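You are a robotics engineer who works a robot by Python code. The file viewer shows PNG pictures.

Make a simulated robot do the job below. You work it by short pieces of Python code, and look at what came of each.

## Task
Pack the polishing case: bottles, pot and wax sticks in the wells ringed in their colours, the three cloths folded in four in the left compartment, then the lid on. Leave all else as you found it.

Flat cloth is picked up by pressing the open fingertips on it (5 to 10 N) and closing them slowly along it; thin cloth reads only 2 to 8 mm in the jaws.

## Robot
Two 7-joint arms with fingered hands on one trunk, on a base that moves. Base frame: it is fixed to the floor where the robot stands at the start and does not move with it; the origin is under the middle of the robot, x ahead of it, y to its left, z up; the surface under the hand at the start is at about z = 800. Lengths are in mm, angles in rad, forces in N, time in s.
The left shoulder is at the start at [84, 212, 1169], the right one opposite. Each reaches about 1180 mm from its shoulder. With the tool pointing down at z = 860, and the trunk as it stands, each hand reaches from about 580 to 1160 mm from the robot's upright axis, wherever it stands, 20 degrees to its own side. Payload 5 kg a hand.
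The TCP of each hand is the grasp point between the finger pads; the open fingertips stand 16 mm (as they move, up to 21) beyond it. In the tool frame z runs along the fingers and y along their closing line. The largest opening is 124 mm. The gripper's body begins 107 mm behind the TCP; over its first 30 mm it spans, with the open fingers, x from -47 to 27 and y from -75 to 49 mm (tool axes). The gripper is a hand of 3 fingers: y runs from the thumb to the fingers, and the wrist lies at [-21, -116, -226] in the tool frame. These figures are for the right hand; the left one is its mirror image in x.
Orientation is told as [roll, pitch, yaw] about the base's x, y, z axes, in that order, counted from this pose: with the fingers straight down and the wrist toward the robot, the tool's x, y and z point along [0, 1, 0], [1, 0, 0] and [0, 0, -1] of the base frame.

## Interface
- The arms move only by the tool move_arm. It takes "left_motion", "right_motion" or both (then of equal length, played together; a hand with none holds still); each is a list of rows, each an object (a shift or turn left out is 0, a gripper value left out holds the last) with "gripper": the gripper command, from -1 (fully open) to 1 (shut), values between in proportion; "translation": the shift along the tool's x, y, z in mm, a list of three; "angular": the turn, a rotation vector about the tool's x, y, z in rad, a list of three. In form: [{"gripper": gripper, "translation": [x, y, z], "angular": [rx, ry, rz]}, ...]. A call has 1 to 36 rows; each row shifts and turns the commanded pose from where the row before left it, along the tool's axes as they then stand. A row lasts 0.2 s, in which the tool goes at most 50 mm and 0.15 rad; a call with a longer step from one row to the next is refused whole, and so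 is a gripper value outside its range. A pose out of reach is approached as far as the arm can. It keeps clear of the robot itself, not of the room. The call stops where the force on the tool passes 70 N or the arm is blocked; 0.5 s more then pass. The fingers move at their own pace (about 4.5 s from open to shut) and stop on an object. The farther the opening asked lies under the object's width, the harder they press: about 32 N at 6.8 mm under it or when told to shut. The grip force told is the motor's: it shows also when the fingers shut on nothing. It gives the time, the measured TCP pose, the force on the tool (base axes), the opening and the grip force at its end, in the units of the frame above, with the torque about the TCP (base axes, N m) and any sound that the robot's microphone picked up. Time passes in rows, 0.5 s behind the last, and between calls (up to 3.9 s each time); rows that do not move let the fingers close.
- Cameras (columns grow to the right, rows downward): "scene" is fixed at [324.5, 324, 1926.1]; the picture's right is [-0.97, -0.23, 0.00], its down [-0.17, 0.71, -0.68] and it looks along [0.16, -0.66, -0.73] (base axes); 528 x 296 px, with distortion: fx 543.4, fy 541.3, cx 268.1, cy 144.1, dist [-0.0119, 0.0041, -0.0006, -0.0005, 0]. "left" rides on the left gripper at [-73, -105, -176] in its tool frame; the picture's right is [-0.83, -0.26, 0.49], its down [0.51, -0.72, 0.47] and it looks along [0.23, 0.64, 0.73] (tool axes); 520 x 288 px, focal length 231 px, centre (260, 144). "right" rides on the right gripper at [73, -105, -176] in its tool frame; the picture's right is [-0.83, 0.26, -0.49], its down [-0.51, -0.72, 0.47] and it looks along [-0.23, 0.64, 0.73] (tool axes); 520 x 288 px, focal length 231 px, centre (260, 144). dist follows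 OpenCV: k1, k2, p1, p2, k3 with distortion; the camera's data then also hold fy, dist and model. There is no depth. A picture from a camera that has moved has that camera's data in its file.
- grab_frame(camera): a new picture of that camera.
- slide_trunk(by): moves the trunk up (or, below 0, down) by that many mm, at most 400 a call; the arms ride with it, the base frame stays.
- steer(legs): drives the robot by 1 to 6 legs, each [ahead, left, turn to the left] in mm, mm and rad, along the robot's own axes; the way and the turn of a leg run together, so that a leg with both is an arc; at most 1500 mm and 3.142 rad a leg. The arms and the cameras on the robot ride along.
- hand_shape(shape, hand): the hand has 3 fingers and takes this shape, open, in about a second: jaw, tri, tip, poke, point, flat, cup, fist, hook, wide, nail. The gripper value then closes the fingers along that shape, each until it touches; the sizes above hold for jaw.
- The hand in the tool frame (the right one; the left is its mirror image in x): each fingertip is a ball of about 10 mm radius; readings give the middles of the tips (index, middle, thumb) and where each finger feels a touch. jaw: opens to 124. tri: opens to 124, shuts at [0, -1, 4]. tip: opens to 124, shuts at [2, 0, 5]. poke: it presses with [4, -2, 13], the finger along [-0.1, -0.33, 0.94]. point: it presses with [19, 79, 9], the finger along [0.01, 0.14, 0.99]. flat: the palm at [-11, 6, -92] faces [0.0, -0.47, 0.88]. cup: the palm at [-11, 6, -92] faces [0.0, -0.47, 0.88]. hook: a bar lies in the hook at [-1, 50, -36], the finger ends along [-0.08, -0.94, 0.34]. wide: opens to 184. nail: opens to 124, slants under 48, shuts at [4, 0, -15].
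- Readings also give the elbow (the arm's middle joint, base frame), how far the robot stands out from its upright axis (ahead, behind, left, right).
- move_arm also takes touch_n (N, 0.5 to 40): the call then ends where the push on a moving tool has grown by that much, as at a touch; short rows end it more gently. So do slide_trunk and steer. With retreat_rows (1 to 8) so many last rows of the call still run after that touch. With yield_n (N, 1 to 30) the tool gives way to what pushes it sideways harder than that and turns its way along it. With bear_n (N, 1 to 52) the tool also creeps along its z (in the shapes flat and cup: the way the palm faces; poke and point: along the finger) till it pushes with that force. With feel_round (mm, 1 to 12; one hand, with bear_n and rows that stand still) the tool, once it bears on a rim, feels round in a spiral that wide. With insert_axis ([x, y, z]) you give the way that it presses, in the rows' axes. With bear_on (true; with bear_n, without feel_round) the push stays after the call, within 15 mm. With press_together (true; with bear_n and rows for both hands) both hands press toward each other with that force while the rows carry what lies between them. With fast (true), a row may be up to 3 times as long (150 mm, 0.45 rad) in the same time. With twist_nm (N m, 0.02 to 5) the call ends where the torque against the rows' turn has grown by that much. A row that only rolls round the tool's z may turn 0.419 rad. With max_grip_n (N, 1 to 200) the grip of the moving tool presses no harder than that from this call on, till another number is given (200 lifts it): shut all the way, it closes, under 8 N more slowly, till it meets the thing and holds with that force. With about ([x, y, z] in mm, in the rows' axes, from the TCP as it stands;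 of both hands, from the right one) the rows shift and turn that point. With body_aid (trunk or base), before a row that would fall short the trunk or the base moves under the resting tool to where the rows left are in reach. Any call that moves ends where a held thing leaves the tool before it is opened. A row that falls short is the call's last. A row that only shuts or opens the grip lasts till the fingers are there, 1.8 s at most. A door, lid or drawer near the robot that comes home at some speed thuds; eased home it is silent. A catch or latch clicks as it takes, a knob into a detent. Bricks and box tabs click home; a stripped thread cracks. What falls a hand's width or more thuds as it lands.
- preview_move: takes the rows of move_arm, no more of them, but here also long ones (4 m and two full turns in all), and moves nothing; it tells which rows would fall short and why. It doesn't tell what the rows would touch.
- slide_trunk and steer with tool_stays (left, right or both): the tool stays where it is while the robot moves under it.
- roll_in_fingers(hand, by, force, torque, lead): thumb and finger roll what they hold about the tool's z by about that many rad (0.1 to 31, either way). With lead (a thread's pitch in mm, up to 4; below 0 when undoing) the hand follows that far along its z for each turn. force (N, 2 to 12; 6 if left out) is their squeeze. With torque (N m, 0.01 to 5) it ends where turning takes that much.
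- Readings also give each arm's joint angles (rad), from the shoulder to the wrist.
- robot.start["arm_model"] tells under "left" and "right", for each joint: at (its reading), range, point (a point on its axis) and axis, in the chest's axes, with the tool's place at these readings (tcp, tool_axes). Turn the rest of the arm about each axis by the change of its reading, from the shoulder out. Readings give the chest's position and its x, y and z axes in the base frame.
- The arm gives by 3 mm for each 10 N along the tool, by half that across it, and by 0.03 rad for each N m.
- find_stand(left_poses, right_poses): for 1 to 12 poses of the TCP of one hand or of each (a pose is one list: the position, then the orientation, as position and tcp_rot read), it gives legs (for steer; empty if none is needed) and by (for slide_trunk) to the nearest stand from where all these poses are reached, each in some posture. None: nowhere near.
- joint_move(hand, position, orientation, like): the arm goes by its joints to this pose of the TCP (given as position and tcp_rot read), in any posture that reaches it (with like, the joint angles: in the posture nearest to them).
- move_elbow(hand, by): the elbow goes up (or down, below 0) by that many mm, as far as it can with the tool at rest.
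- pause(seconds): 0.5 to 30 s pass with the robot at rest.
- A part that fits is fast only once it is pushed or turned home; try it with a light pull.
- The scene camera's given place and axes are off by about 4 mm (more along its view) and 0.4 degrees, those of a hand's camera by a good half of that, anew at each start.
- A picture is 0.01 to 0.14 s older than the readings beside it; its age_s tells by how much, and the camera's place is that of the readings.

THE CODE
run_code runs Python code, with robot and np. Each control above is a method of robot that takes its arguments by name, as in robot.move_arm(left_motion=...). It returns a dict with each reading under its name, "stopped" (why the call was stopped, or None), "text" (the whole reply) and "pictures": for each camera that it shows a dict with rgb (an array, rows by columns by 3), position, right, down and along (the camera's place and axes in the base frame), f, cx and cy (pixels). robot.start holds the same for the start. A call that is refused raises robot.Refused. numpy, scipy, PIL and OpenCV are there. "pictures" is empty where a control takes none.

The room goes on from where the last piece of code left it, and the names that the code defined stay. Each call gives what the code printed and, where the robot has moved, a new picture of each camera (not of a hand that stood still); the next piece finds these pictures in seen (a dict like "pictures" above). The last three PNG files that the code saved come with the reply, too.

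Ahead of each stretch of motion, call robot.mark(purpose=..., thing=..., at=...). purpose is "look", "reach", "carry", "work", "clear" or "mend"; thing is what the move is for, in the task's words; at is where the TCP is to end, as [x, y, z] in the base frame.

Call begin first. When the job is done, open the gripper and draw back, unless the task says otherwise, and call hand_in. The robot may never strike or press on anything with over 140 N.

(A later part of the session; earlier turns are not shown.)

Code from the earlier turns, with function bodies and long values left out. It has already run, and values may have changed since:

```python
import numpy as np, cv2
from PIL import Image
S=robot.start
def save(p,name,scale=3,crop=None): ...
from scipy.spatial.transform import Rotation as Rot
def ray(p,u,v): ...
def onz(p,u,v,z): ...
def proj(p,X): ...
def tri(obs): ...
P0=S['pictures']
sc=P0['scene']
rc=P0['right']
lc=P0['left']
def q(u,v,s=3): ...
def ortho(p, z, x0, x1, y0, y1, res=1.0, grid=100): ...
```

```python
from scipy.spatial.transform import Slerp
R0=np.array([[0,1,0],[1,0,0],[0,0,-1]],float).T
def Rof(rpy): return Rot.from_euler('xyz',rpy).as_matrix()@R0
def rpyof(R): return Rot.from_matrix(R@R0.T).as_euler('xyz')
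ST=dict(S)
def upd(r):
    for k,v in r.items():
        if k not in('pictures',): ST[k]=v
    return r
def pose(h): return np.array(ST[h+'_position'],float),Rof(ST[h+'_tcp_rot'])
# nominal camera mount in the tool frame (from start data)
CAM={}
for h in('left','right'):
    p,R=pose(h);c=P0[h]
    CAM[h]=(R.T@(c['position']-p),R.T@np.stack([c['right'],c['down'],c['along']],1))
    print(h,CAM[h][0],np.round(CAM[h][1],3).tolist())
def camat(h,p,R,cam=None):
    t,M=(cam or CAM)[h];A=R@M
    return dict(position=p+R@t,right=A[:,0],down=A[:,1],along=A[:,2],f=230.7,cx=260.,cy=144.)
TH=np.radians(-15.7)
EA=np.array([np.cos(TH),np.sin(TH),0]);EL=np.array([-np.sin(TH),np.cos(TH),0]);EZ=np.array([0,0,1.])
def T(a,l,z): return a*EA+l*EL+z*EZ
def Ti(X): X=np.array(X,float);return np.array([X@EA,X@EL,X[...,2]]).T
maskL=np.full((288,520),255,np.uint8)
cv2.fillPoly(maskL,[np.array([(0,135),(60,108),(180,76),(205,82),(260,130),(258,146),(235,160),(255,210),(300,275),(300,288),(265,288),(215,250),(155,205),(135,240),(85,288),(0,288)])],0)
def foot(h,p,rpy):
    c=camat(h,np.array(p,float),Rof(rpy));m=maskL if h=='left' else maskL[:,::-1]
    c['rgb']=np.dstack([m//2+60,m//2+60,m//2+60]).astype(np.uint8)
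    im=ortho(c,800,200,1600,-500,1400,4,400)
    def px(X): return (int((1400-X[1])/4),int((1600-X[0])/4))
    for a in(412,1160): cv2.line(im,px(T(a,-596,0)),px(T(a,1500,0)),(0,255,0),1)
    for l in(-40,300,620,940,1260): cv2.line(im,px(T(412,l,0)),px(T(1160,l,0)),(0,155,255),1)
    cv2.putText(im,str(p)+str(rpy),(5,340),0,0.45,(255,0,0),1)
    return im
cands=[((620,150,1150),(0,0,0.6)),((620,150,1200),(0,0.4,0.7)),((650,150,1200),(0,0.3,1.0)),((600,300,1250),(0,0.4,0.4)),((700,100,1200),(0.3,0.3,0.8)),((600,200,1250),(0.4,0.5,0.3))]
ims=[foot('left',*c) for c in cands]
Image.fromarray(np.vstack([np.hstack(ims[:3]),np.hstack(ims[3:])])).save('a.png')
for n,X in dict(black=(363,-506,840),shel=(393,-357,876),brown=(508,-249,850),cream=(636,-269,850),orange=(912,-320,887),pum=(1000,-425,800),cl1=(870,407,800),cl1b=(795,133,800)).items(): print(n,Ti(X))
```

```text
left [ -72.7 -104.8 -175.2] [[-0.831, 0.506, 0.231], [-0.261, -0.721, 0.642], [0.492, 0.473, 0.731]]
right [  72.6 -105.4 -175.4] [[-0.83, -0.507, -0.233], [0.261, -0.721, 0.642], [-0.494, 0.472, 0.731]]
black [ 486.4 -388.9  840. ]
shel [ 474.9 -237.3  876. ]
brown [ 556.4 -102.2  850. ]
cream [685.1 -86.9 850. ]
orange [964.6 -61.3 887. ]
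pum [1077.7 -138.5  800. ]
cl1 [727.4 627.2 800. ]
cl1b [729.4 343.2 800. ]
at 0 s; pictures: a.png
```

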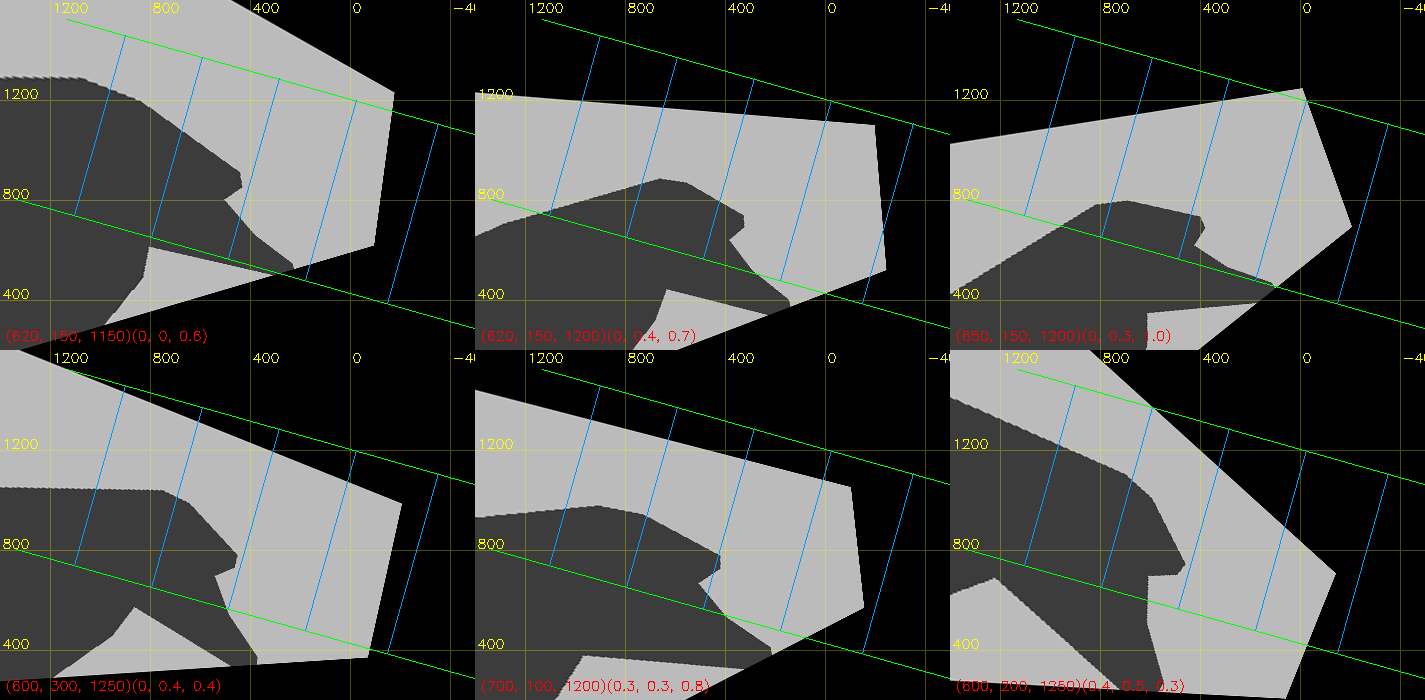

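```python
def path(p0,Ra,wps,v=40.,w=0.12,blend=40.,nmin=1,ease=True,n=None):
    """wps: list of (pos,R). returns list of (pos,R) per row, corners rounded, eased"""
    ps=[np.array(p0,float)]+[np.array(x[0],float) for x in wps]
    Rs=[Ra]+[x[1] for x in wps]
    L=[max(np.linalg.norm(ps[i+1]-ps[i])/v,Rot.from_matrix(Rs[i].T@Rs[i+1]).magnitude()/w,1e-3) for i in range(len(wps))]
    s=np.concatenate([[0],np.cumsum(L)])
    sl=Slerp(s,Rot.from_matrix(np.array(Rs)))
    ps=np.array(ps)
    def lin(t): return np.array([np.interp(t,s,ps[:,k]) for k in range(3)])
    def P(t):
        for i in range(1,len(s)-1):
            b=blend[i-1] if hasattr(blend,'__len__') else blend
            if b<=0: continue
            d0=min(b/max(np.linalg.norm(ps[i]-ps[i-1]),1e-6),0.5)*L[i-1];d1=min(b/max(np.linalg.norm(ps[i+1]-ps[i]),1e-6),0.5)*L[i]
            if s[i]-d0<t<s[i]+d1:
                u=(t-s[i]+d0)/(d0+d1);A=lin(s[i]-d0);C=lin(s[i]+d1)
                return (1-u)**2*A+2*u*(1-u)*ps[i]+u*u*C
        return lin(t)
    N=max(nmin,int(np.ceil(s[-1]+(1.5 if ease and s[-1]>1 else 0)))) if n is None else n
    wt=np.ones(N)
    if ease and N>=3:
        wt[0]=wt[-1]=0.45
        if N>=6: wt[1]=wt[-2]=0.85
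    ts=np.cumsum(wt)/wt.sum()*s[-1];ts[-1]=s[-1]
    return [(P(t),sl(min(t,s[-1])).as_matrix()) for t in ts]
def rows_of(p0,Ra,poses,grip=None):
    out=[];p=np.array(p0,float);R=Ra
    for i,(q_,Q) in enumerate(poses):
        r=dict(translation=[float(x) for x in R.T@(q_-p)],angular=[float(x) for x in Rot.from_matrix(R.T@Q).as_rotvec()])
        if grip is not None:
            g=grip[i] if hasattr(grip,'__len__') else grip
            if g is not None: r['gripper']=float(g)
        out.append(r);p=q_;R=Q
    return out
def plan(h,wps,grip=None,**k):
    p,R=pose(h);return rows_of(p,R,path(p,R,wps,**k),grip)
def brief(r,hs=('left','right')):
    print('t',r.get('clock'),'stopped:',r.get('stopped'))
    for h in hs:
        if h+'_position' in r: print(' ',h,r[h+'_position'],'T',Ti(r[h+'_position']),r[h+'_tcp_rot'],'F',r[h+'_ft_force'],'M',r[h+'_moment'],'open',r[h+'_opening'],'grip',r[h+'_finger_force'],'elbow',r[h+'_elbow'])
LOG=[]
def move(show=True,**k):
    r=upd(robot.move_arm(**k));LOG.append(r)
    if show: brief(r,[h for h in('left','right') if h+'_motion' in k])
    return r
def gval(op): return 1-2*op/124.
rows=plan('left',[((620,200,1190),Rof((0,0.3,0.75)))])
print(len(rows));print(robot.preview_move(left_motion=rows)['text'])
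for n,X in dict(black=(363,-506,835),shel=(393,-357,860),brown=(508,-249,840),cream=(636,-269,840),orange=(912,-320,850),pum=(1000,-425,850),w1=(600,-590,880),w2=(430,-680,870)).items():
  for yaw in(-0.27,-0.8):
    p,R=pose('right')
    rows=rows_of(p,R,[(np.array([X[0],X[1],1000.]),Rof((0,0,yaw))),(np.array(X,float),Rof((0,0,yaw)))])
    print(n,yaw,robot.preview_move(right_motion=rows)['text'])
```

```text
11
every row is in reach
left fingertips at the last pose, as now bent (base frame): [[675.0, 239.0, 1165.0], [658.0, 258.0, 1164.0], [569.0, 153.0, 1209.0]]
black -0.27 right hand would fall short: row 1, 2 (row 1: joint 4 at its end (1 is at the shoulder); short by 22.0 mm and 0.07 rad; the last pose is in reach with the trunk moved by 50.0 mm; with body_aid the robot looks for a place from which the rows are in reach)
right fingertips at the last pose, as now bent (base frame): [[434.0, -516.0, 831.0], [428.0, -541.0, 830.0], [294.0, -487.0, 833.0]]
black -0.8 right hand would fall short: row 1, 2 (row 1: joint 4 at its end (1 is at the shoulder); short by 46.0 mm and 0.367 rad; the last pose is in reach with the trunk moved by 100.0 mm; with body_aid the robot looks for a place from which the rows are in reach)
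right fingertips at the last pose, as now bent (base frame): [[419.0, -551.0, 831.0], [402.0, -569.0, 830.0], [313.0, -454.0, 833.0]]
shel -0.27 right hand would fall short: row 1, 2 (row 1: joint 4 at its end (1 is at the shoulder); short by 137.0 mm and 0.157 rad; the last pose is in reach with the trunk moved by 150.0 mm; with body_aid the robot looks for a place from which the rows are in reach)
right fingertips at the last pose, as now bent (base frame): [[464.0, -367.0, 856.0], [458.0, -392.0, 855.0], [324.0, -338.0, 858.0]]
shel -0.8 right hand would fall short: row 1, 2 (row 1: joint 4 at its end (1 is at the shoulder); short by 156.0 mm and 0.559 rad; the last pose is in reach with the trunk moved by 150.0 mm; with body_aid the robot looks for a place from which the rows are in reach)
right fingertips at the last pose, as now bent (base frame): [[449.0, -402.0, 856.0], [432.0, -420.0, 855.0], [343.0, -305.0, 858.0]]
brown -0.27 right hand would fall short: row 1, 2 (row 1: joint 4 at its end (1 is at the shoulder); short by 218.0 mm and 0.175 rad; the last pose is in reach with the trunk moved by 100.0 mm; with body_aid the robot looks for a place from which the rows are in reach)
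right fingertips at the last pose, as now bent (base frame): [[579.0, -259.0, 836.0], [573.0, -284.0, 835.0], [439.0, -230.0, 838.0]]
brown -0.8 right hand would fall short: row 1, 2 (row 1: joint 4 at its end (1 is at the shoulder); short by 242.0 mm and 0.559 rad; the last pose is in reach with the trunk moved by 50.0 mm; with body_aid the robot looks for a place from which the rows are in reach)
right fingertips at the last pose, as now bent (base frame): [[564.0, -294.0, 836.0], [547.0, -312.0, 835.0], [458.0, -197.0, 838.0]]
cream -0.27 every row is in reach
right fingertips at the last pose, as now bent (base frame): [[707.0, -279.0, 836.0], [701.0, -304.0, 835.0], [567.0, -250.0, 838.0]]
cream -0.8 every row is in reach
right fingertips at the last pose, as now bent (base frame): [[692.0, -314.0, 836.0], [675.0, -332.0, 835.0], [586.0, -217.0, 838.0]]
orange -0.27 every row is in reach
right fingertips at the last pose, as now bent (base frame): [[983.0, -331.0, 846.0], [977.0, -355.0, 845.0], [843.0, -301.0, 848.0]]
orange -0.8 every row is in reach
right fingertips at the last pose, as now bent (base frame): [[968.0, -365.0, 846.0], [951.0, -383.0, 845.0], [862.0, -269.0, 848.0]]
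pum -0.27 every row is in reach
right fingertips at the last pose, as now bent (base frame): [[1071.0, -436.0, 846.0], [1065.0, -460.0, 845.0], [931.0, -406.0, 848.0]]
pum -0.8 every row is in reach
right fingertips at the last pose, as now bent (base frame): [[1056.0, -470.0, 846.0], [1039.0, -488.0, 845.0], [950.0, -374.0, 848.0]]
w1 -0.27 every row is in reach
right fingertips at the last pose, as now bent (base frame): [[671.0, -600.0, 876.0], [665.0, -625.0, 875.0], [531.0, -571.0, 878.0]]
w1 -0.8 every row is in reach
right fingertips at the last pose, as now bent (base frame): [[656.0, -635.0, 876.0], [639.0, -653.0, 875.0], [550.0, -538.0, 878.0]]
w2 -0.27 every row is in reach
right fingertips at the last pose, as now bent (base frame): [[501.0, -690.0, 866.0], [495.0, -715.0, 865.0], [361.0, -661.0, 868.0]]
w2 -0.8 every row is in reach
right fingertips at the last pose, as now bent (base frame): [[486.0, -725.0, 866.0], [469.0, -743.0, 865.0], [380.0, -628.0, 868.0]]
at 0 s; pictures: scene
```

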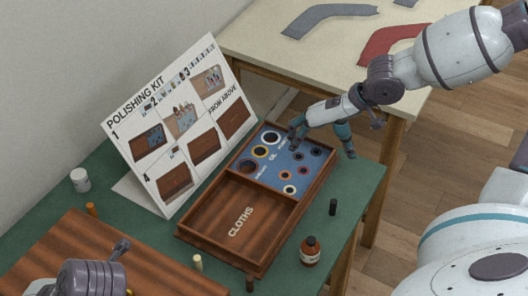

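```python
robot.mark(purpose='look',thing='oil bottle, red wax stick and cloths',at=[620,200,1190])
r=move(left_motion=plan('left',[((620,200,1190),Rof((0,0.3,0.75)))]))
P1=r['pictures'];print(P1.keys());print(r['text'])
save(P1['left'],'a.png');Image.fromarray(ortho(P1['left'],800,300,1500,-400,1300,1.2)).save('b.png');save(P1['scene'],'c.png')
```

```text
t 2.6 stopped: None
  left [620.1, 200.4, 1189.9] T [ 542.7  360.7 1189.9] [-0.002, 0.298, 0.754] F [0.4, 0.1, 0.2] M [-0.03, 0.07, 0.0] open 123.7 grip 0.0 elbow [378.9, 563.0, 1311.0]
dict_keys([])
clock: 2.6
left_position: [620.1, 200.4, 1189.9]
left_tcp_rot: [-0.002, 0.298, 0.754]
left_ft_force: [0.4, 0.1, 0.2]
left_moment: [-0.03, 0.07, 0.0]
left_opening: 123.7
left_finger_force: 0.0
left_shape: jaw
left_fingertips: [[-9.1, 71.2, 4.2], [16.2, 71.6, 5.3], [0.4, -72.2, 1.8]]
left_joint angles: [2.576, 0.895, -1.496, 1.998, 1.663, -1.932, 1.819]
left_elbow: [378.9, 563.0, 1311.0]
right_position: [411.0, -577.2, 956.2]
right_tcp_rot: [0.002, -0.005, 0.005]
right_ft_force: [0.1, 0.0, 0.2]
right_moment: [-0.01, 0.03, 0.0]
right_opening: 123.7
right_finger_force: 0.1
right_shape: jaw
right_fingertips: [[8.9, 71.6, 3.9], [-15.9, 72.2, 5.5], [-0.8, -72.4, 2.1]]
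right_joint angles: [1.127, 2.334, -1.077, 2.304, 1.815, -0.281, 0.093]
right_elbow: [-67.0, -579.1, 1436.0]
left joints allow a turn about the tool's z of: [3.491, -1.047]
trunk travel left (down, up): [-362.0, 201.0]
robot x, y, heading: [4.7, -2.0, 0.004]
stands out: [690.0, 280.0, 640.0, 690.0]
chest position: [67.6, 0.2, 1178.3]
chest axes: [[0.8483, -0.0001, -0.5295], [0.0, 1.0, -0.0002], [0.5295, 0.0002, 0.8483]]
Traceback (most recent call last):
  File "code6", line 5, in <module>
    save(P1['left'],'a.png');Image.fromarray(ortho(P1['left'],800,300,1500,-400,1300,1.2)).save('b.png');save(P1['scene'],'c.png')
         ~~^^^^^^^^
KeyError: 'left'
at 3 s; pictures: scene, left
```

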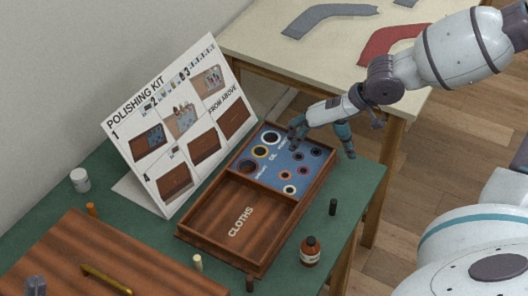

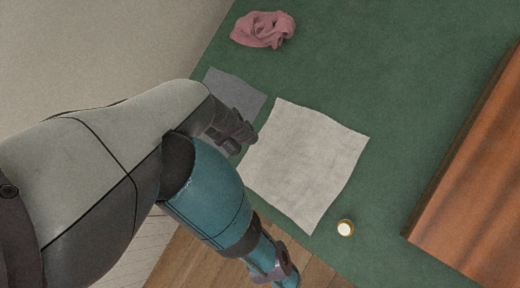

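```python
def grab(c,n=1):
    ims=[]
    for i in range(n):
        r=robot.grab_frame(camera=c);p=dict(r['pictures'][c]);ims.append(p['rgb'].astype(float))
    p['rgb']=np.clip(np.mean(ims,0)+.5,0,255).astype(np.uint8)
    if c!='scene':
        p['tcp']=pose(c);p['joints']=ST[c+'_joint angles'];p['tips']=ST[c+'_fingertips']
    p['cam']=c
    return p
r=robot.grab_frame(camera='left');print(r.keys(),r['text'])
L1=grab('left',6);S1=grab('scene',8);R1=grab('right',6)
save(L1,'a.png');Image.fromarray(ortho(L1,800,400,1400,-200,1100,1.0)).save('b.png');save(S1,'c.png')
```

```text
dict_keys(['stopped', 'text', 'taken', 'pictures']) taken
at 3 s; pictures: a.png, b.png, c.png
```

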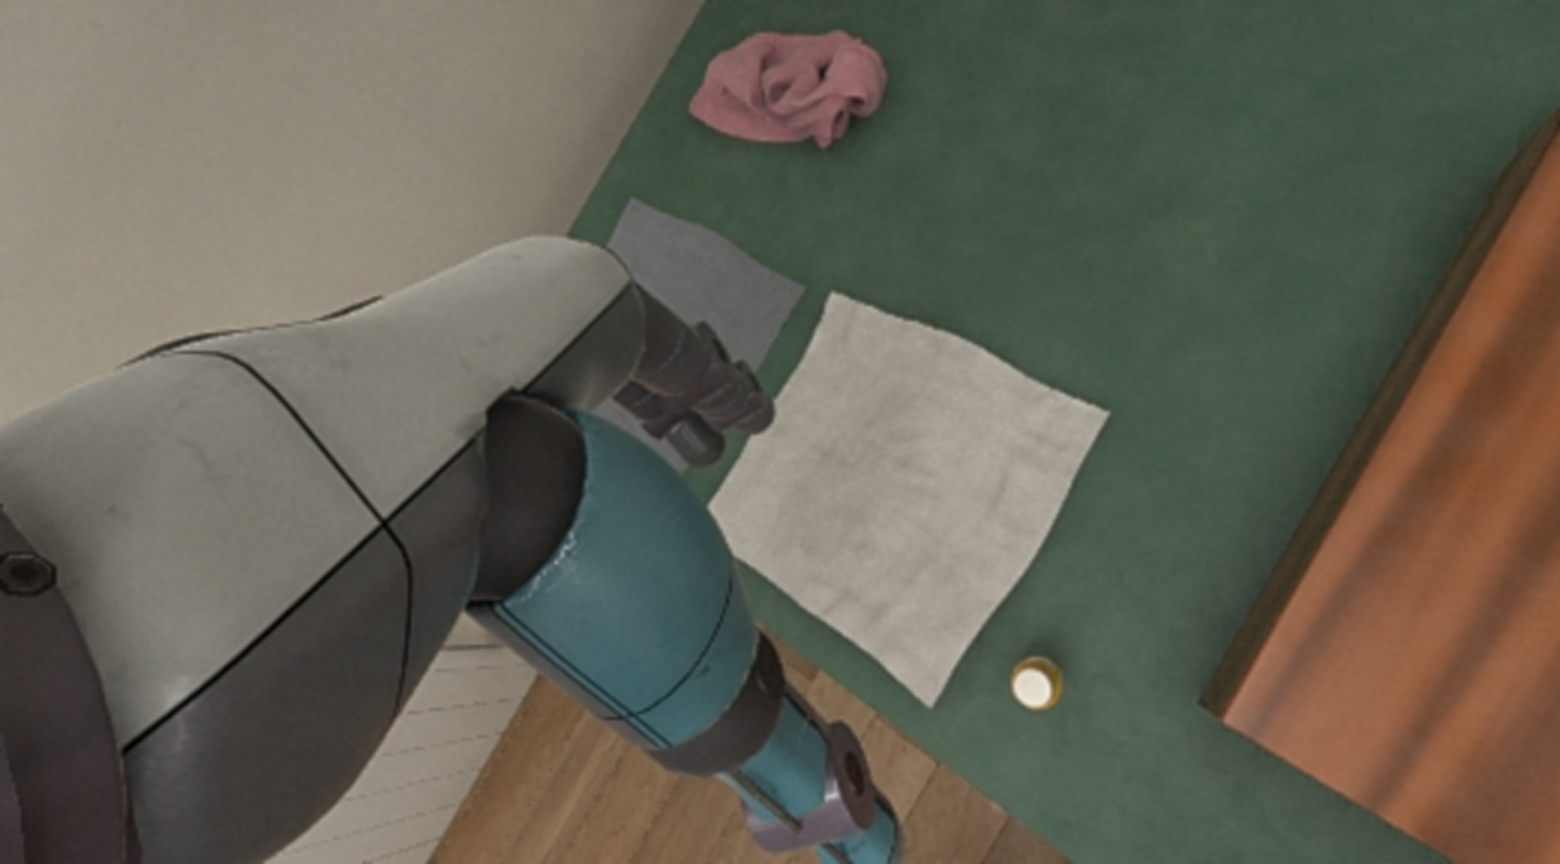

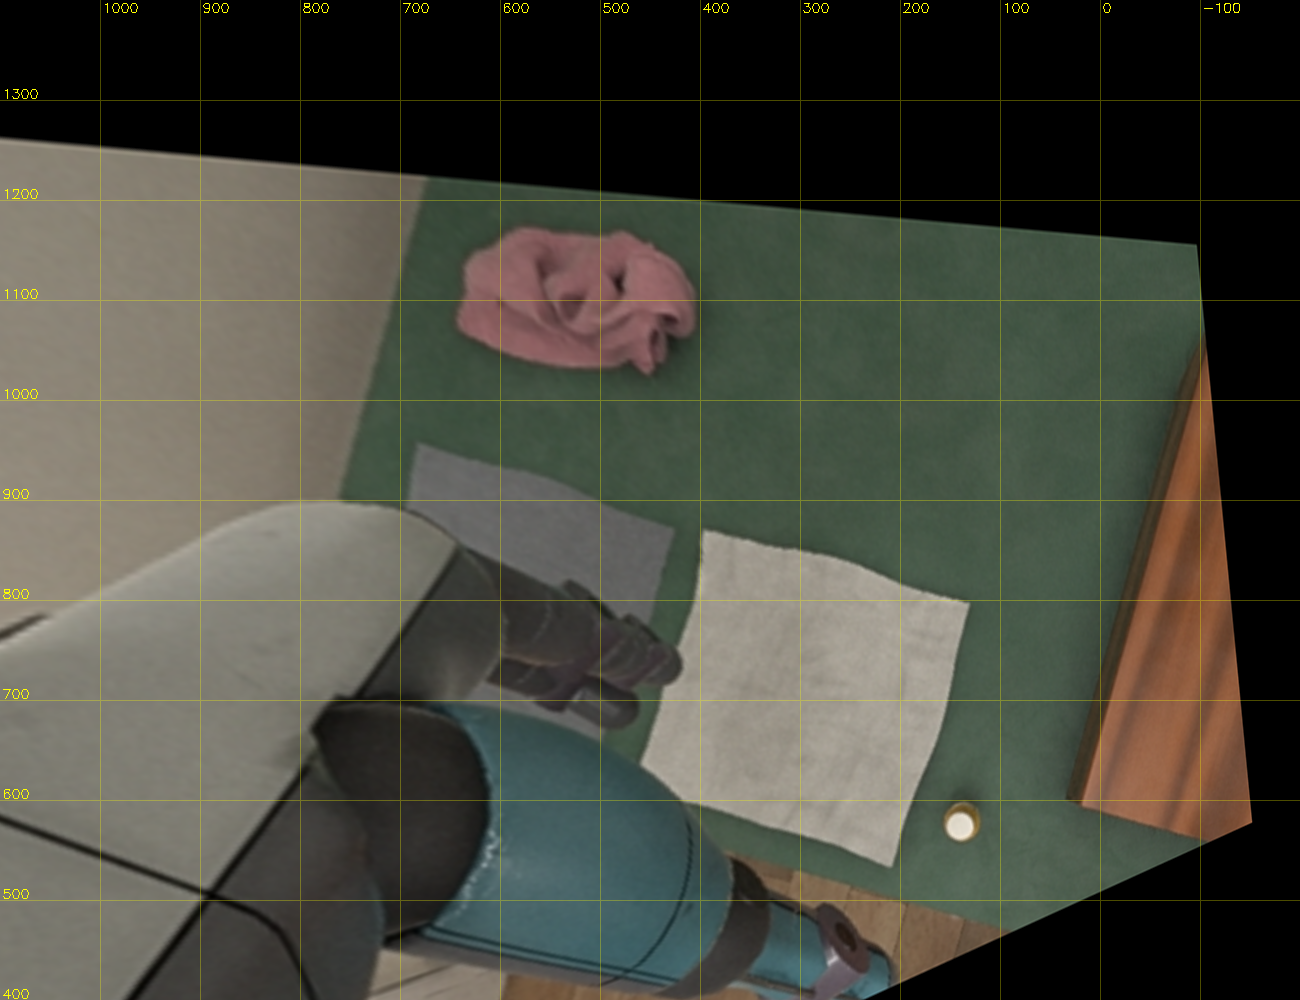

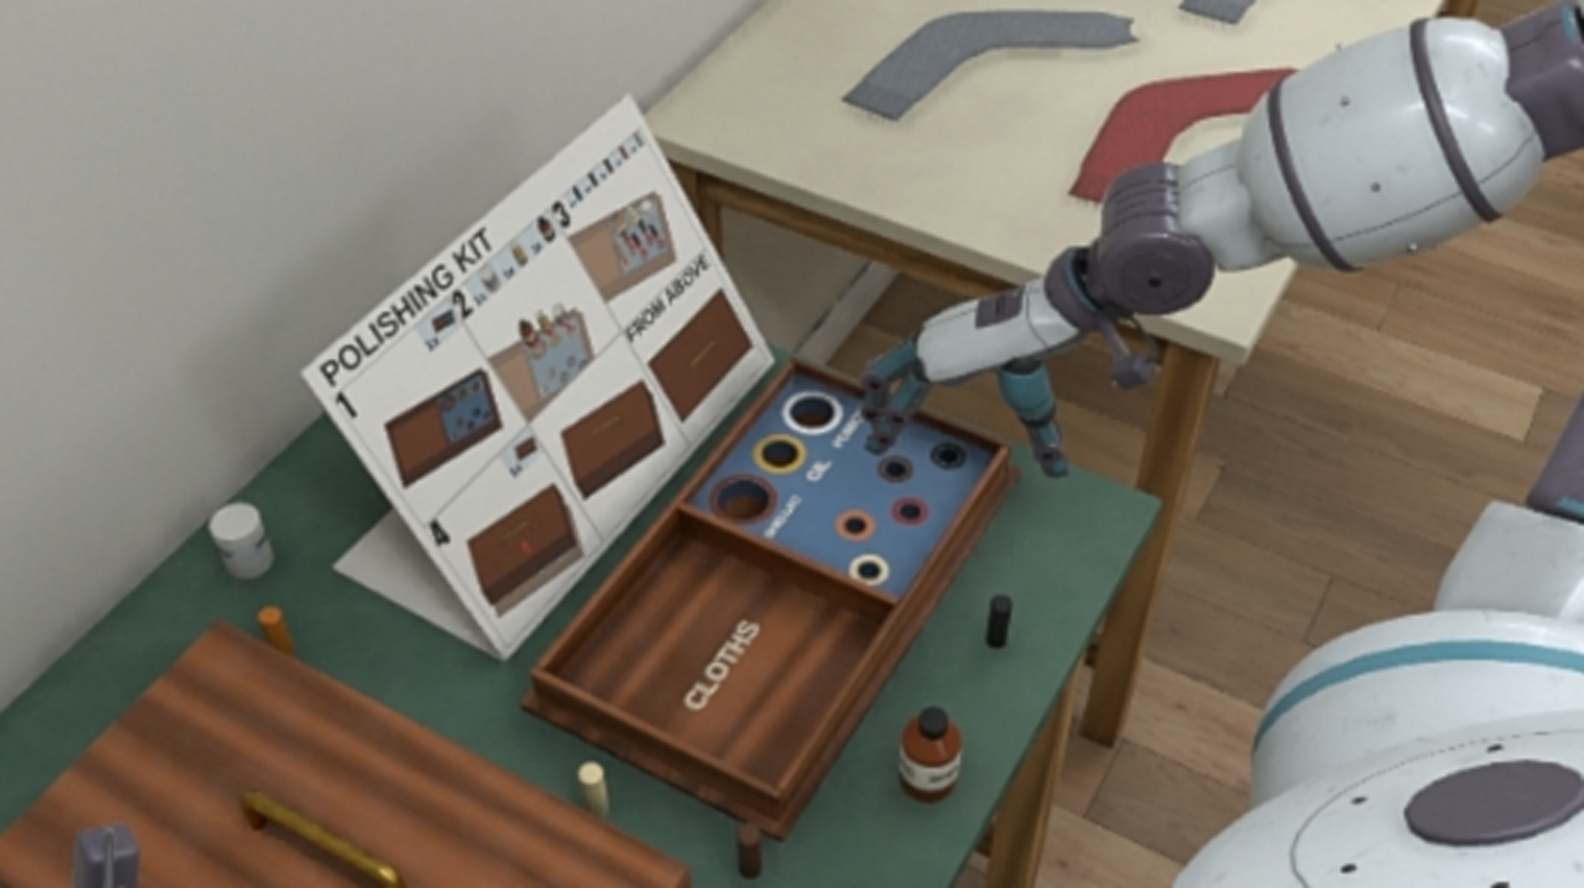

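```python
def fs(l=None,r=None):
    k={}
    if l: k['left_poses']=[[float(x) for x in p] for p in l]
    if r: k['right_poses']=[[float(x) for x in p] for p in r]
    o=robot.find_stand(**k);print(o['text']);return o
y=-0.4
fs(r=[(393,-357,860,0,0,y),(393,-357,960,0,0,y),(605,-580,880,0,0,y),(605,-580,960,0,0,y)])
fs(r=[(393,-357,860,0,0,y),(393,-357,960,0,0,y),(605,-580,880,0,0,y),(1000,-425,850,0,0,y),(363,-506,835,0,0,y),(508,-249,840,0,0,-0.27),(430,-680,850,0,0,-0.27)])
fs(l=[(578,140,860,0,0,0),(585,-640,880,0,0,-0.9)],r=[(393,-357,860,0,0,y),(393,-357,960,0,0,y),(605,-580,880,0,0,y)])
fs(l=[(578,140,860,0,0,0),(585,-640,880,0,0,-0.9)])
fs(r=[(578,140,860,0,0,0.4),(585,-640,880,0,0,-0.4),(393,-357,860,0,0,y)])
AM=S['arm_model']
def fk(h,qv,chest=None):
    m=AM[h];Rm=np.eye(3);t=np.zeros(3);pts=[];axs=[]
    for i in range(7):
        ax=Rm@np.array(m['axis'][i]);pt=Rm@np.array(m['point'][i])+t
        ax=ax/np.linalg.norm(ax);pts.append(pt);axs.append(ax)
        Q=Rot.from_rotvec(ax*(qv[i]-m['at'][i])).as_matrix()
        Rm=Q@Rm;t=Q@(t-pt)+pt
    p=Rm@np.array(m['tcp'])+t;R=Rm@np.array(m['tool_axes']).T
    cp,ca=chest if chest else (np.array(ST['chest position']),np.array(ST['chest axes']).T)
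    return cp+ca@p,ca@R,[cp+ca@x for x in pts],[ca@x for x in axs]
for h in('left','right'):
    p,R,pts,_=fk(h,ST[h+'_joint angles']);print(h,p,rpyof(R)*100,ST[h+'_position']);print(np.array(pts))
```

```text
legs: []
by: 200.0
legs: [[75.0, 225.0, 0.0]]
by: 0.0
legs: [[-75.0, -75.0, 0.0], [0.0, 0.0, -0.524]]
by: 0.0
legs: [[0.0, -150.0, 0.0]]
by: 0.0
legs: []
by: 200.0
left [ 619.9  200.1 1189.8] [-0.2 29.8 75.4] [620.1, 200.4, 1189.9]
[[  84.6  128.1 1167.7]
 [  84.6  211.9 1167.7]
 [ 165.5  323.9 1206.5]
 [ 378.3  562.8 1311.5]
 [ 459.8  453.2 1362.5]
 [ 572.5  185.6 1439.3]
 [ 586.3  198.3 1387.6]]
right [ 410.9 -576.6  955.9] [ 0.3 -0.3  0.5] [411.0, -577.2, 956.2]
[[  84.6 -127.8 1167.7]
 [  84.6 -211.5 1167.8]
 [  31.1 -315.2 1251.4]
 [ -67.  -579.1 1436.4]
 [  54.1 -608.5 1360.6]
 [ 294.5 -599.1 1181. ]
 [ 327.7 -598.9 1137.1]]
at 3 s; pictures: scene
```

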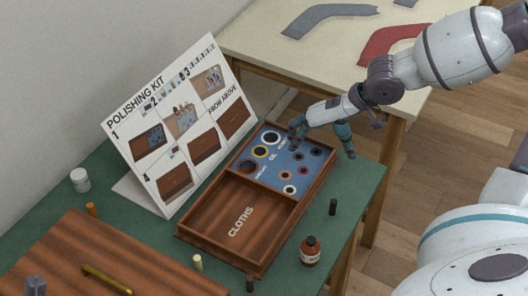

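```python
X,e=tri([(S1,*q(630,94)),(R1,*q(1376,203))]);print('card TR',X,Ti(X),e)
for z in(790,): print('card BL',Ti(onz(S1,*q(503,658),z)),'BR',Ti(onz(S1,*q(776,362),z)))
print('TL',Ti(onz(S1,*q(303,373),X[2])))
def overlay(p,pts,name,scale=4,crop=None,circles=(),polys=()):
    crop=crop or (0,0,p['rgb'].shape[1],p['rgb'].shape[0])
    im=cv2.resize(np.ascontiguousarray(p['rgb'][crop[1]:crop[3],crop[0]:crop[2]]),None,fx=scale,fy=scale,interpolation=cv2.INTER_CUBIC)
    f=lambda X:(proj(p,X)-crop[:2]+.5)*scale-.5
    for X in pts: cv2.drawMarker(im,tuple(int(round(x)) for x in f(X)),(255,0,255),cv2.MARKER_CROSS,9,1)
    for X,r_ in circles:
        d=np.array(X)-p['position'];d/=np.linalg.norm(d);a=np.cross(d,EZ+.01);a/=np.linalg.norm(a);b=np.cross(d,a)
        t=np.linspace(0,2*np.pi,40)[:,None]
        cv2.polylines(im,[np.round(f(X+r_*(np.cos(t)*a+np.sin(t)*b))*16).astype(np.int32)],True,(0,255,255),1,cv2.LINE_AA,4)
    for Pn in polys: cv2.polylines(im,[np.round(f(np.array(Pn))*16).astype(np.int32)],False,(0,255,0),1,cv2.LINE_AA,4)
    if name: Image.fromarray(im).save(name)
    return im
def circ(X,r_,n=48):
    t=np.linspace(0,2*np.pi,n)[:,None];return np.array(X)+r_*(np.cos(t)*[1,0,0]+np.sin(t)*[0,1,0])
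def tipsW(p): return [p['tcp'][0]+p['tcp'][1]@np.array(t) for t in p['tips']]
overlay(R1,[R1['tcp'][0]],'a.png',6,(180,90,360,288),[(t,10) for t in tipsW(R1)])
overlay(L1,[L1['tcp'][0]],'b.png',6,(160,90,340,288),[(t,10) for t in tipsW(L1)])
overlay(S1,[R1['tcp'][0],R1['position']],'c.png',8,(260,80,420,180),[(t,10) for t in tipsW(R1)]);
```

```text
card TR [ 756.9 -815.9 1068.5] [ 949.5 -580.6 1068.5] [4.7, 4.7]
card BL [ 832.5 -165.5  790. ] BR [ 809.  -584.9  790. ]
TL [ 966.1 -162.1 1068.5]
at 3 s; pictures: a.png, b.png, c.png
```

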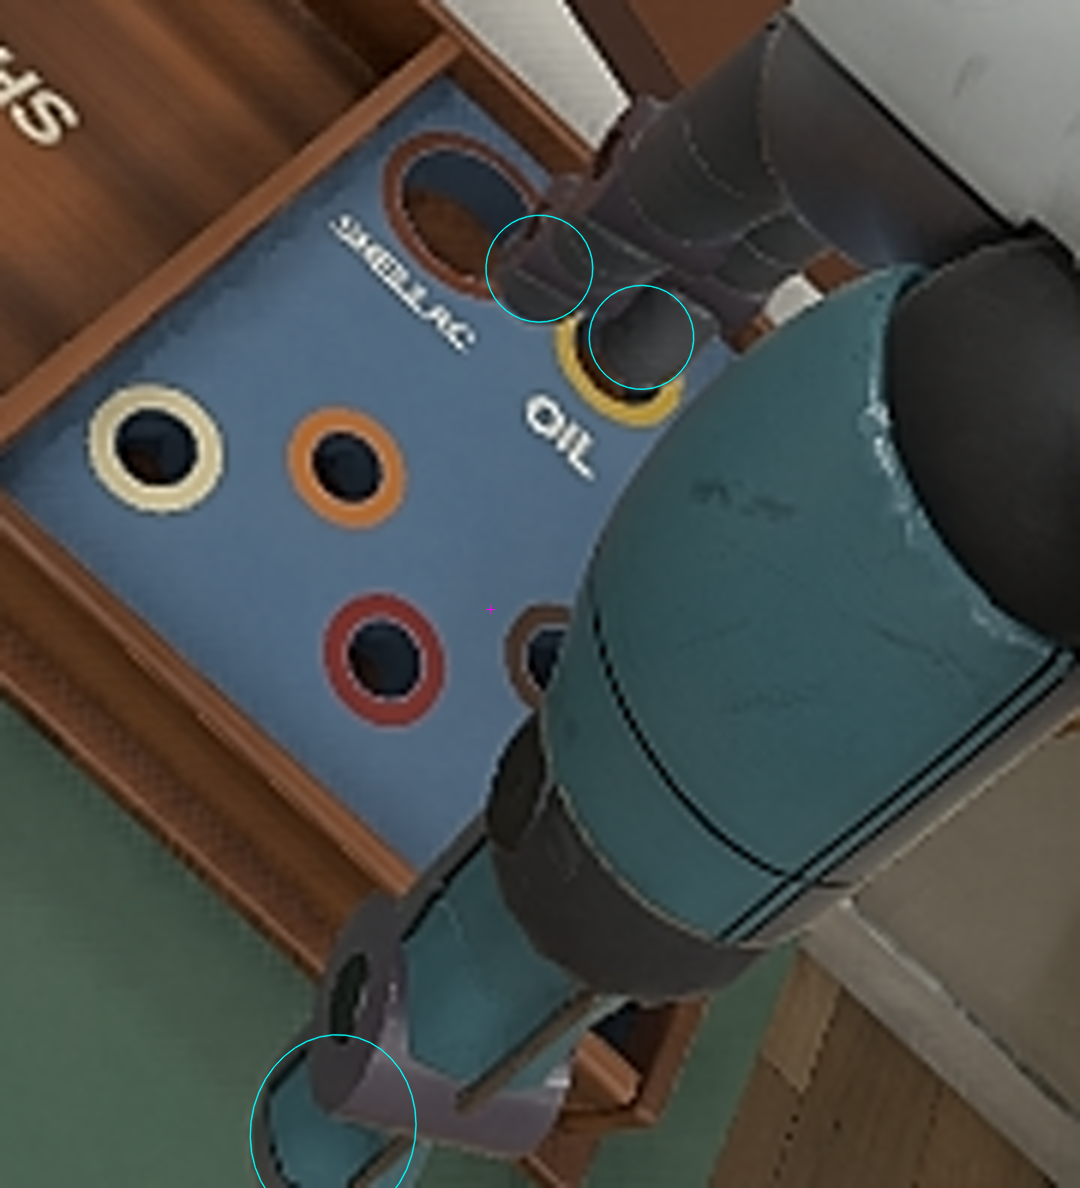

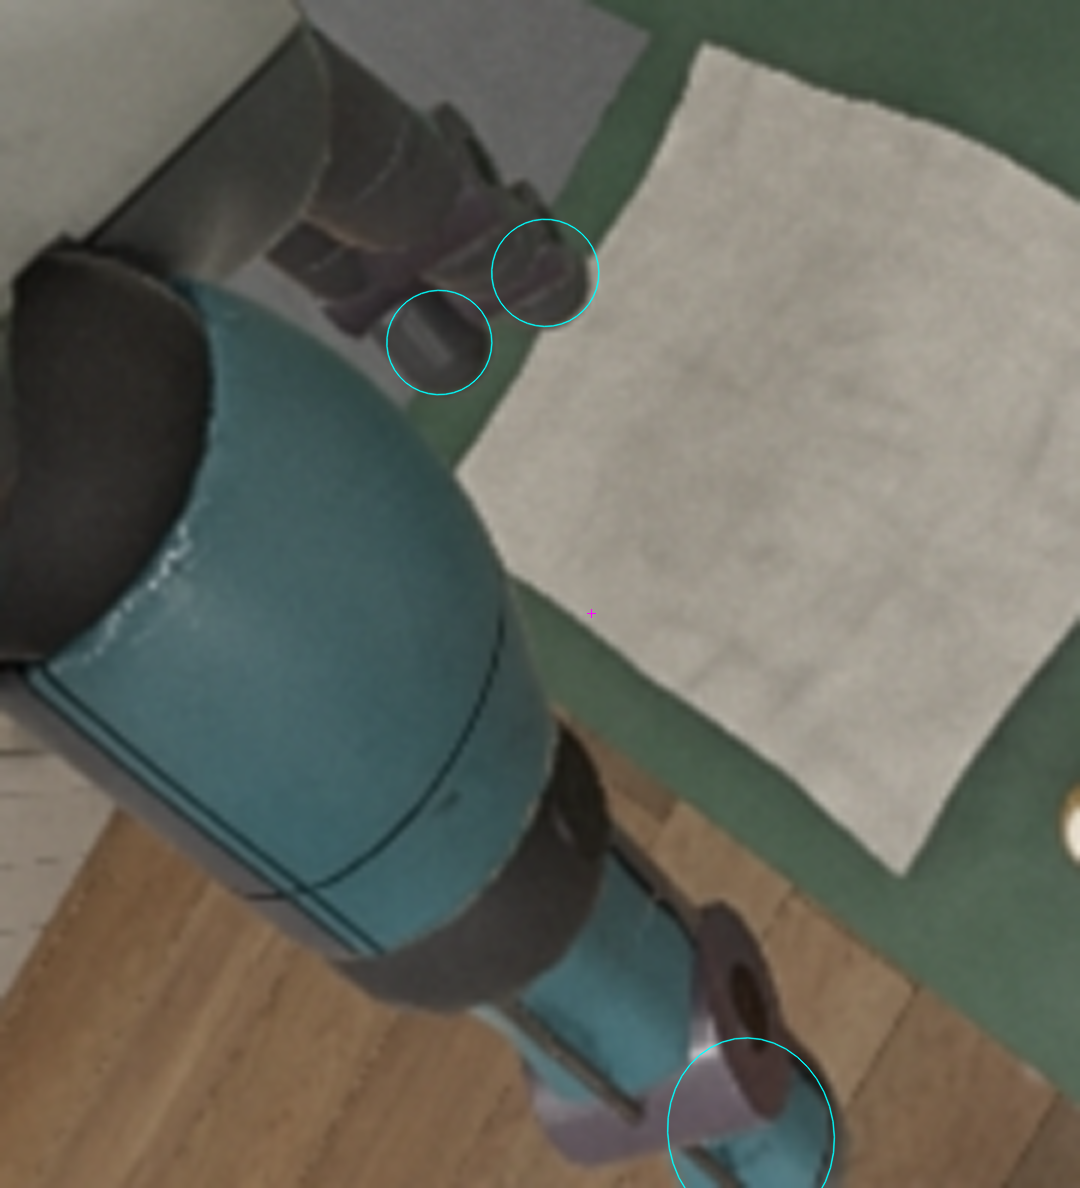

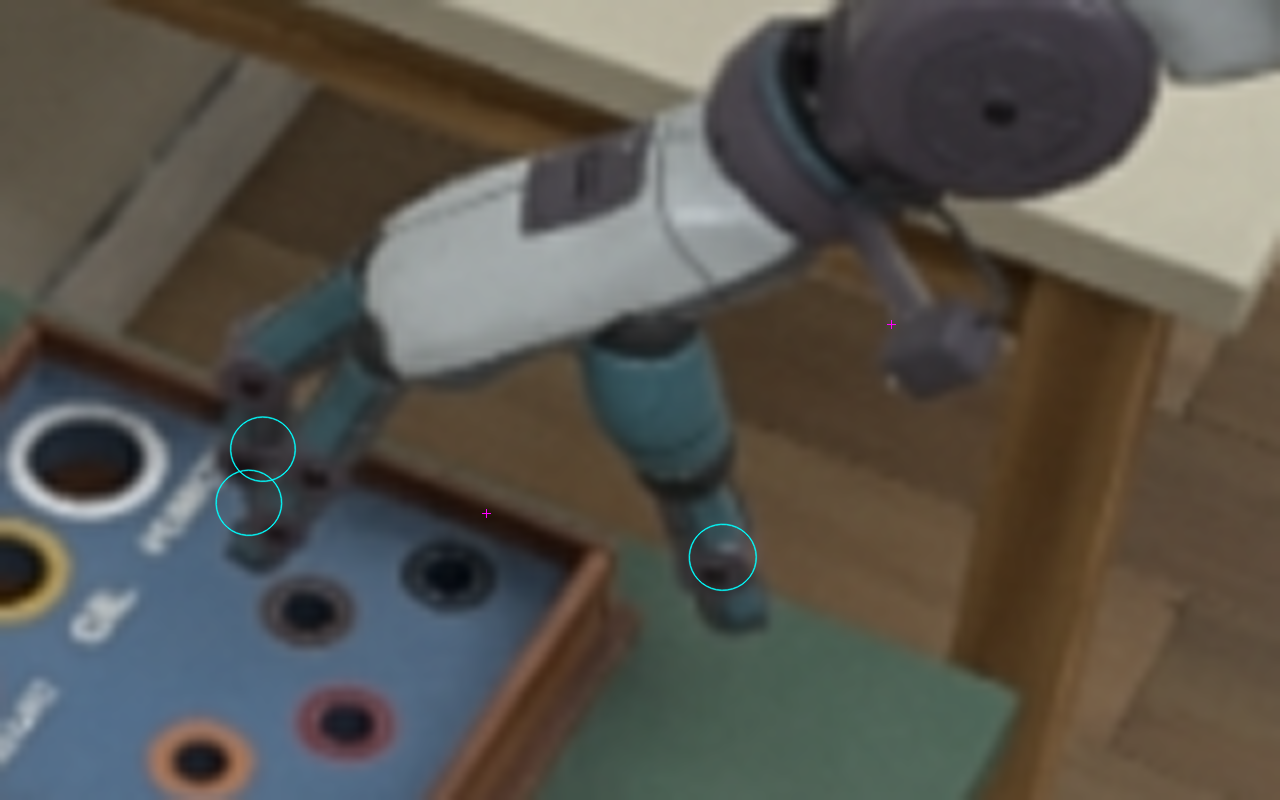

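```python
def rotcam(p,rv,dt=(0,0,0)):
    o=dict(p);A=np.stack([p['right'],p['down'],p['along']],1)@Rot.from_rotvec(rv).as_matrix()
    o['right'],o['down'],o['along']=A.T;o['position']=np.array(p['position'])+dt;return o
SRV=np.array([5.3/541,-1.2/543,0])
S1c=rotcam(S1,SRV);print(proj(S1c,tipsW(R1)[2])-proj(S1,tipsW(R1)[2]))
for name,a,b in [('cream ring',(868,570),(617,493)),('orange ring',(854,525),(712,503)),('red ring',(909,511),(731,599)),('black top',(1000,601),(437,690)),('shellac cap',(934,718),(52,364)),('brown top',(750,829),(48,71)),('cream top',(592,772),(321,2)),('case corner far left',(527,672),(533,58)),('case corner near left',(778,800),(133,160)),('base corner near left',(783,836),(108,215)),('divider near',(895,601),(523,494)),('divider far',(683,506),(765,293)),('card TR',(630,94),(1376,203))]:
    X,e=tri([(S1c,*q(*a)),(R1,*q(*b))]);print(name,X,Ti(X),e)
for name,a,b in [('orange top',(271,615),(1414,53)),('lid corner',(219,622),(1320,18))]:
    print(name,tri([(S1c,*q(*a)),(lc,*q(*b))]))
print('white corner',tri([(lc,*q(711,786)),(L1,*q(1110,413))]),tri([(lc,*q(383,822)),(L1,*q(832,292))]),tri([(lc,*q(362,834)),(L1,*q(804,288))]))
save(R1,'a.png',8,(0,90,100,200));save(S1,'b.png',12,(285,190,350,275));save(S1,'c.png',12,(55,155,115,225))
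```

```text
[1.2 5.3]
cream ring [ 478.7 -530.8  834.4] [ 604.4 -381.5  834.4] [0.4, 0.4]
orange ring [ 500.7 -576.3  835. ] [ 638.  -419.3  835. ] [0.0, 0.0]
red ring [ 457.3 -603.2  835.5] [ 603.5 -456.9  835.5] [0.3, 0.3]
black top [ 363.4 -506.7  856.7] [ 487.  -389.5  856.7] [0.5, 0.5]
shellac cap [ 393.7 -363.1  885.6] [ 477.3 -243.   885.6] [0.8, 0.8]
brown top [ 507.9 -254.9  857.2] [ 557.9 -107.9  857.2] [0.4, 0.4]
cream top [ 636.5 -274.   856.4] [686.9 -91.6 856.4] [0.2, 0.2]
case corner far left [ 718.9 -354.2  846.7] [ 787.9 -146.4  846.7] [1.0, 1.0]
case corner near left [ 497.7 -291.3  844.7] [ 558.  -145.7  844.7] [1.6, 1.6]
base corner near left [ 490.9 -281.1  809.8] [ 548.7 -137.8  809.8] [0.6, 0.6]
divider near [ 448.5 -494.6  846.4] [ 565.6 -354.8  846.4] [0.6, 0.6]
divider far [ 648.2 -551.7  848.7] [ 773.4 -355.7  848.7] [0.5, 0.5]
card TR [ 767.2 -828.  1070.6] [ 962.7 -589.5 1070.6] [0.8, 0.8]
orange top (array([ 946.6, -357.8,  845.7]), [2.3, 2.3])
lid corner (array([ 956.7, -315. ,  890.2]), [0.6, 0.6])
white corner (array([794.3, 130.2, 805. ]), [0.7, 0.7]) (array([865. , 390.3, 811.3]), [0.0, 0.0]) (array([869.9, 426.1, 801.1]), [0.1, 0.1])
at 3 s; pictures: a.png, b.png, c.png
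```

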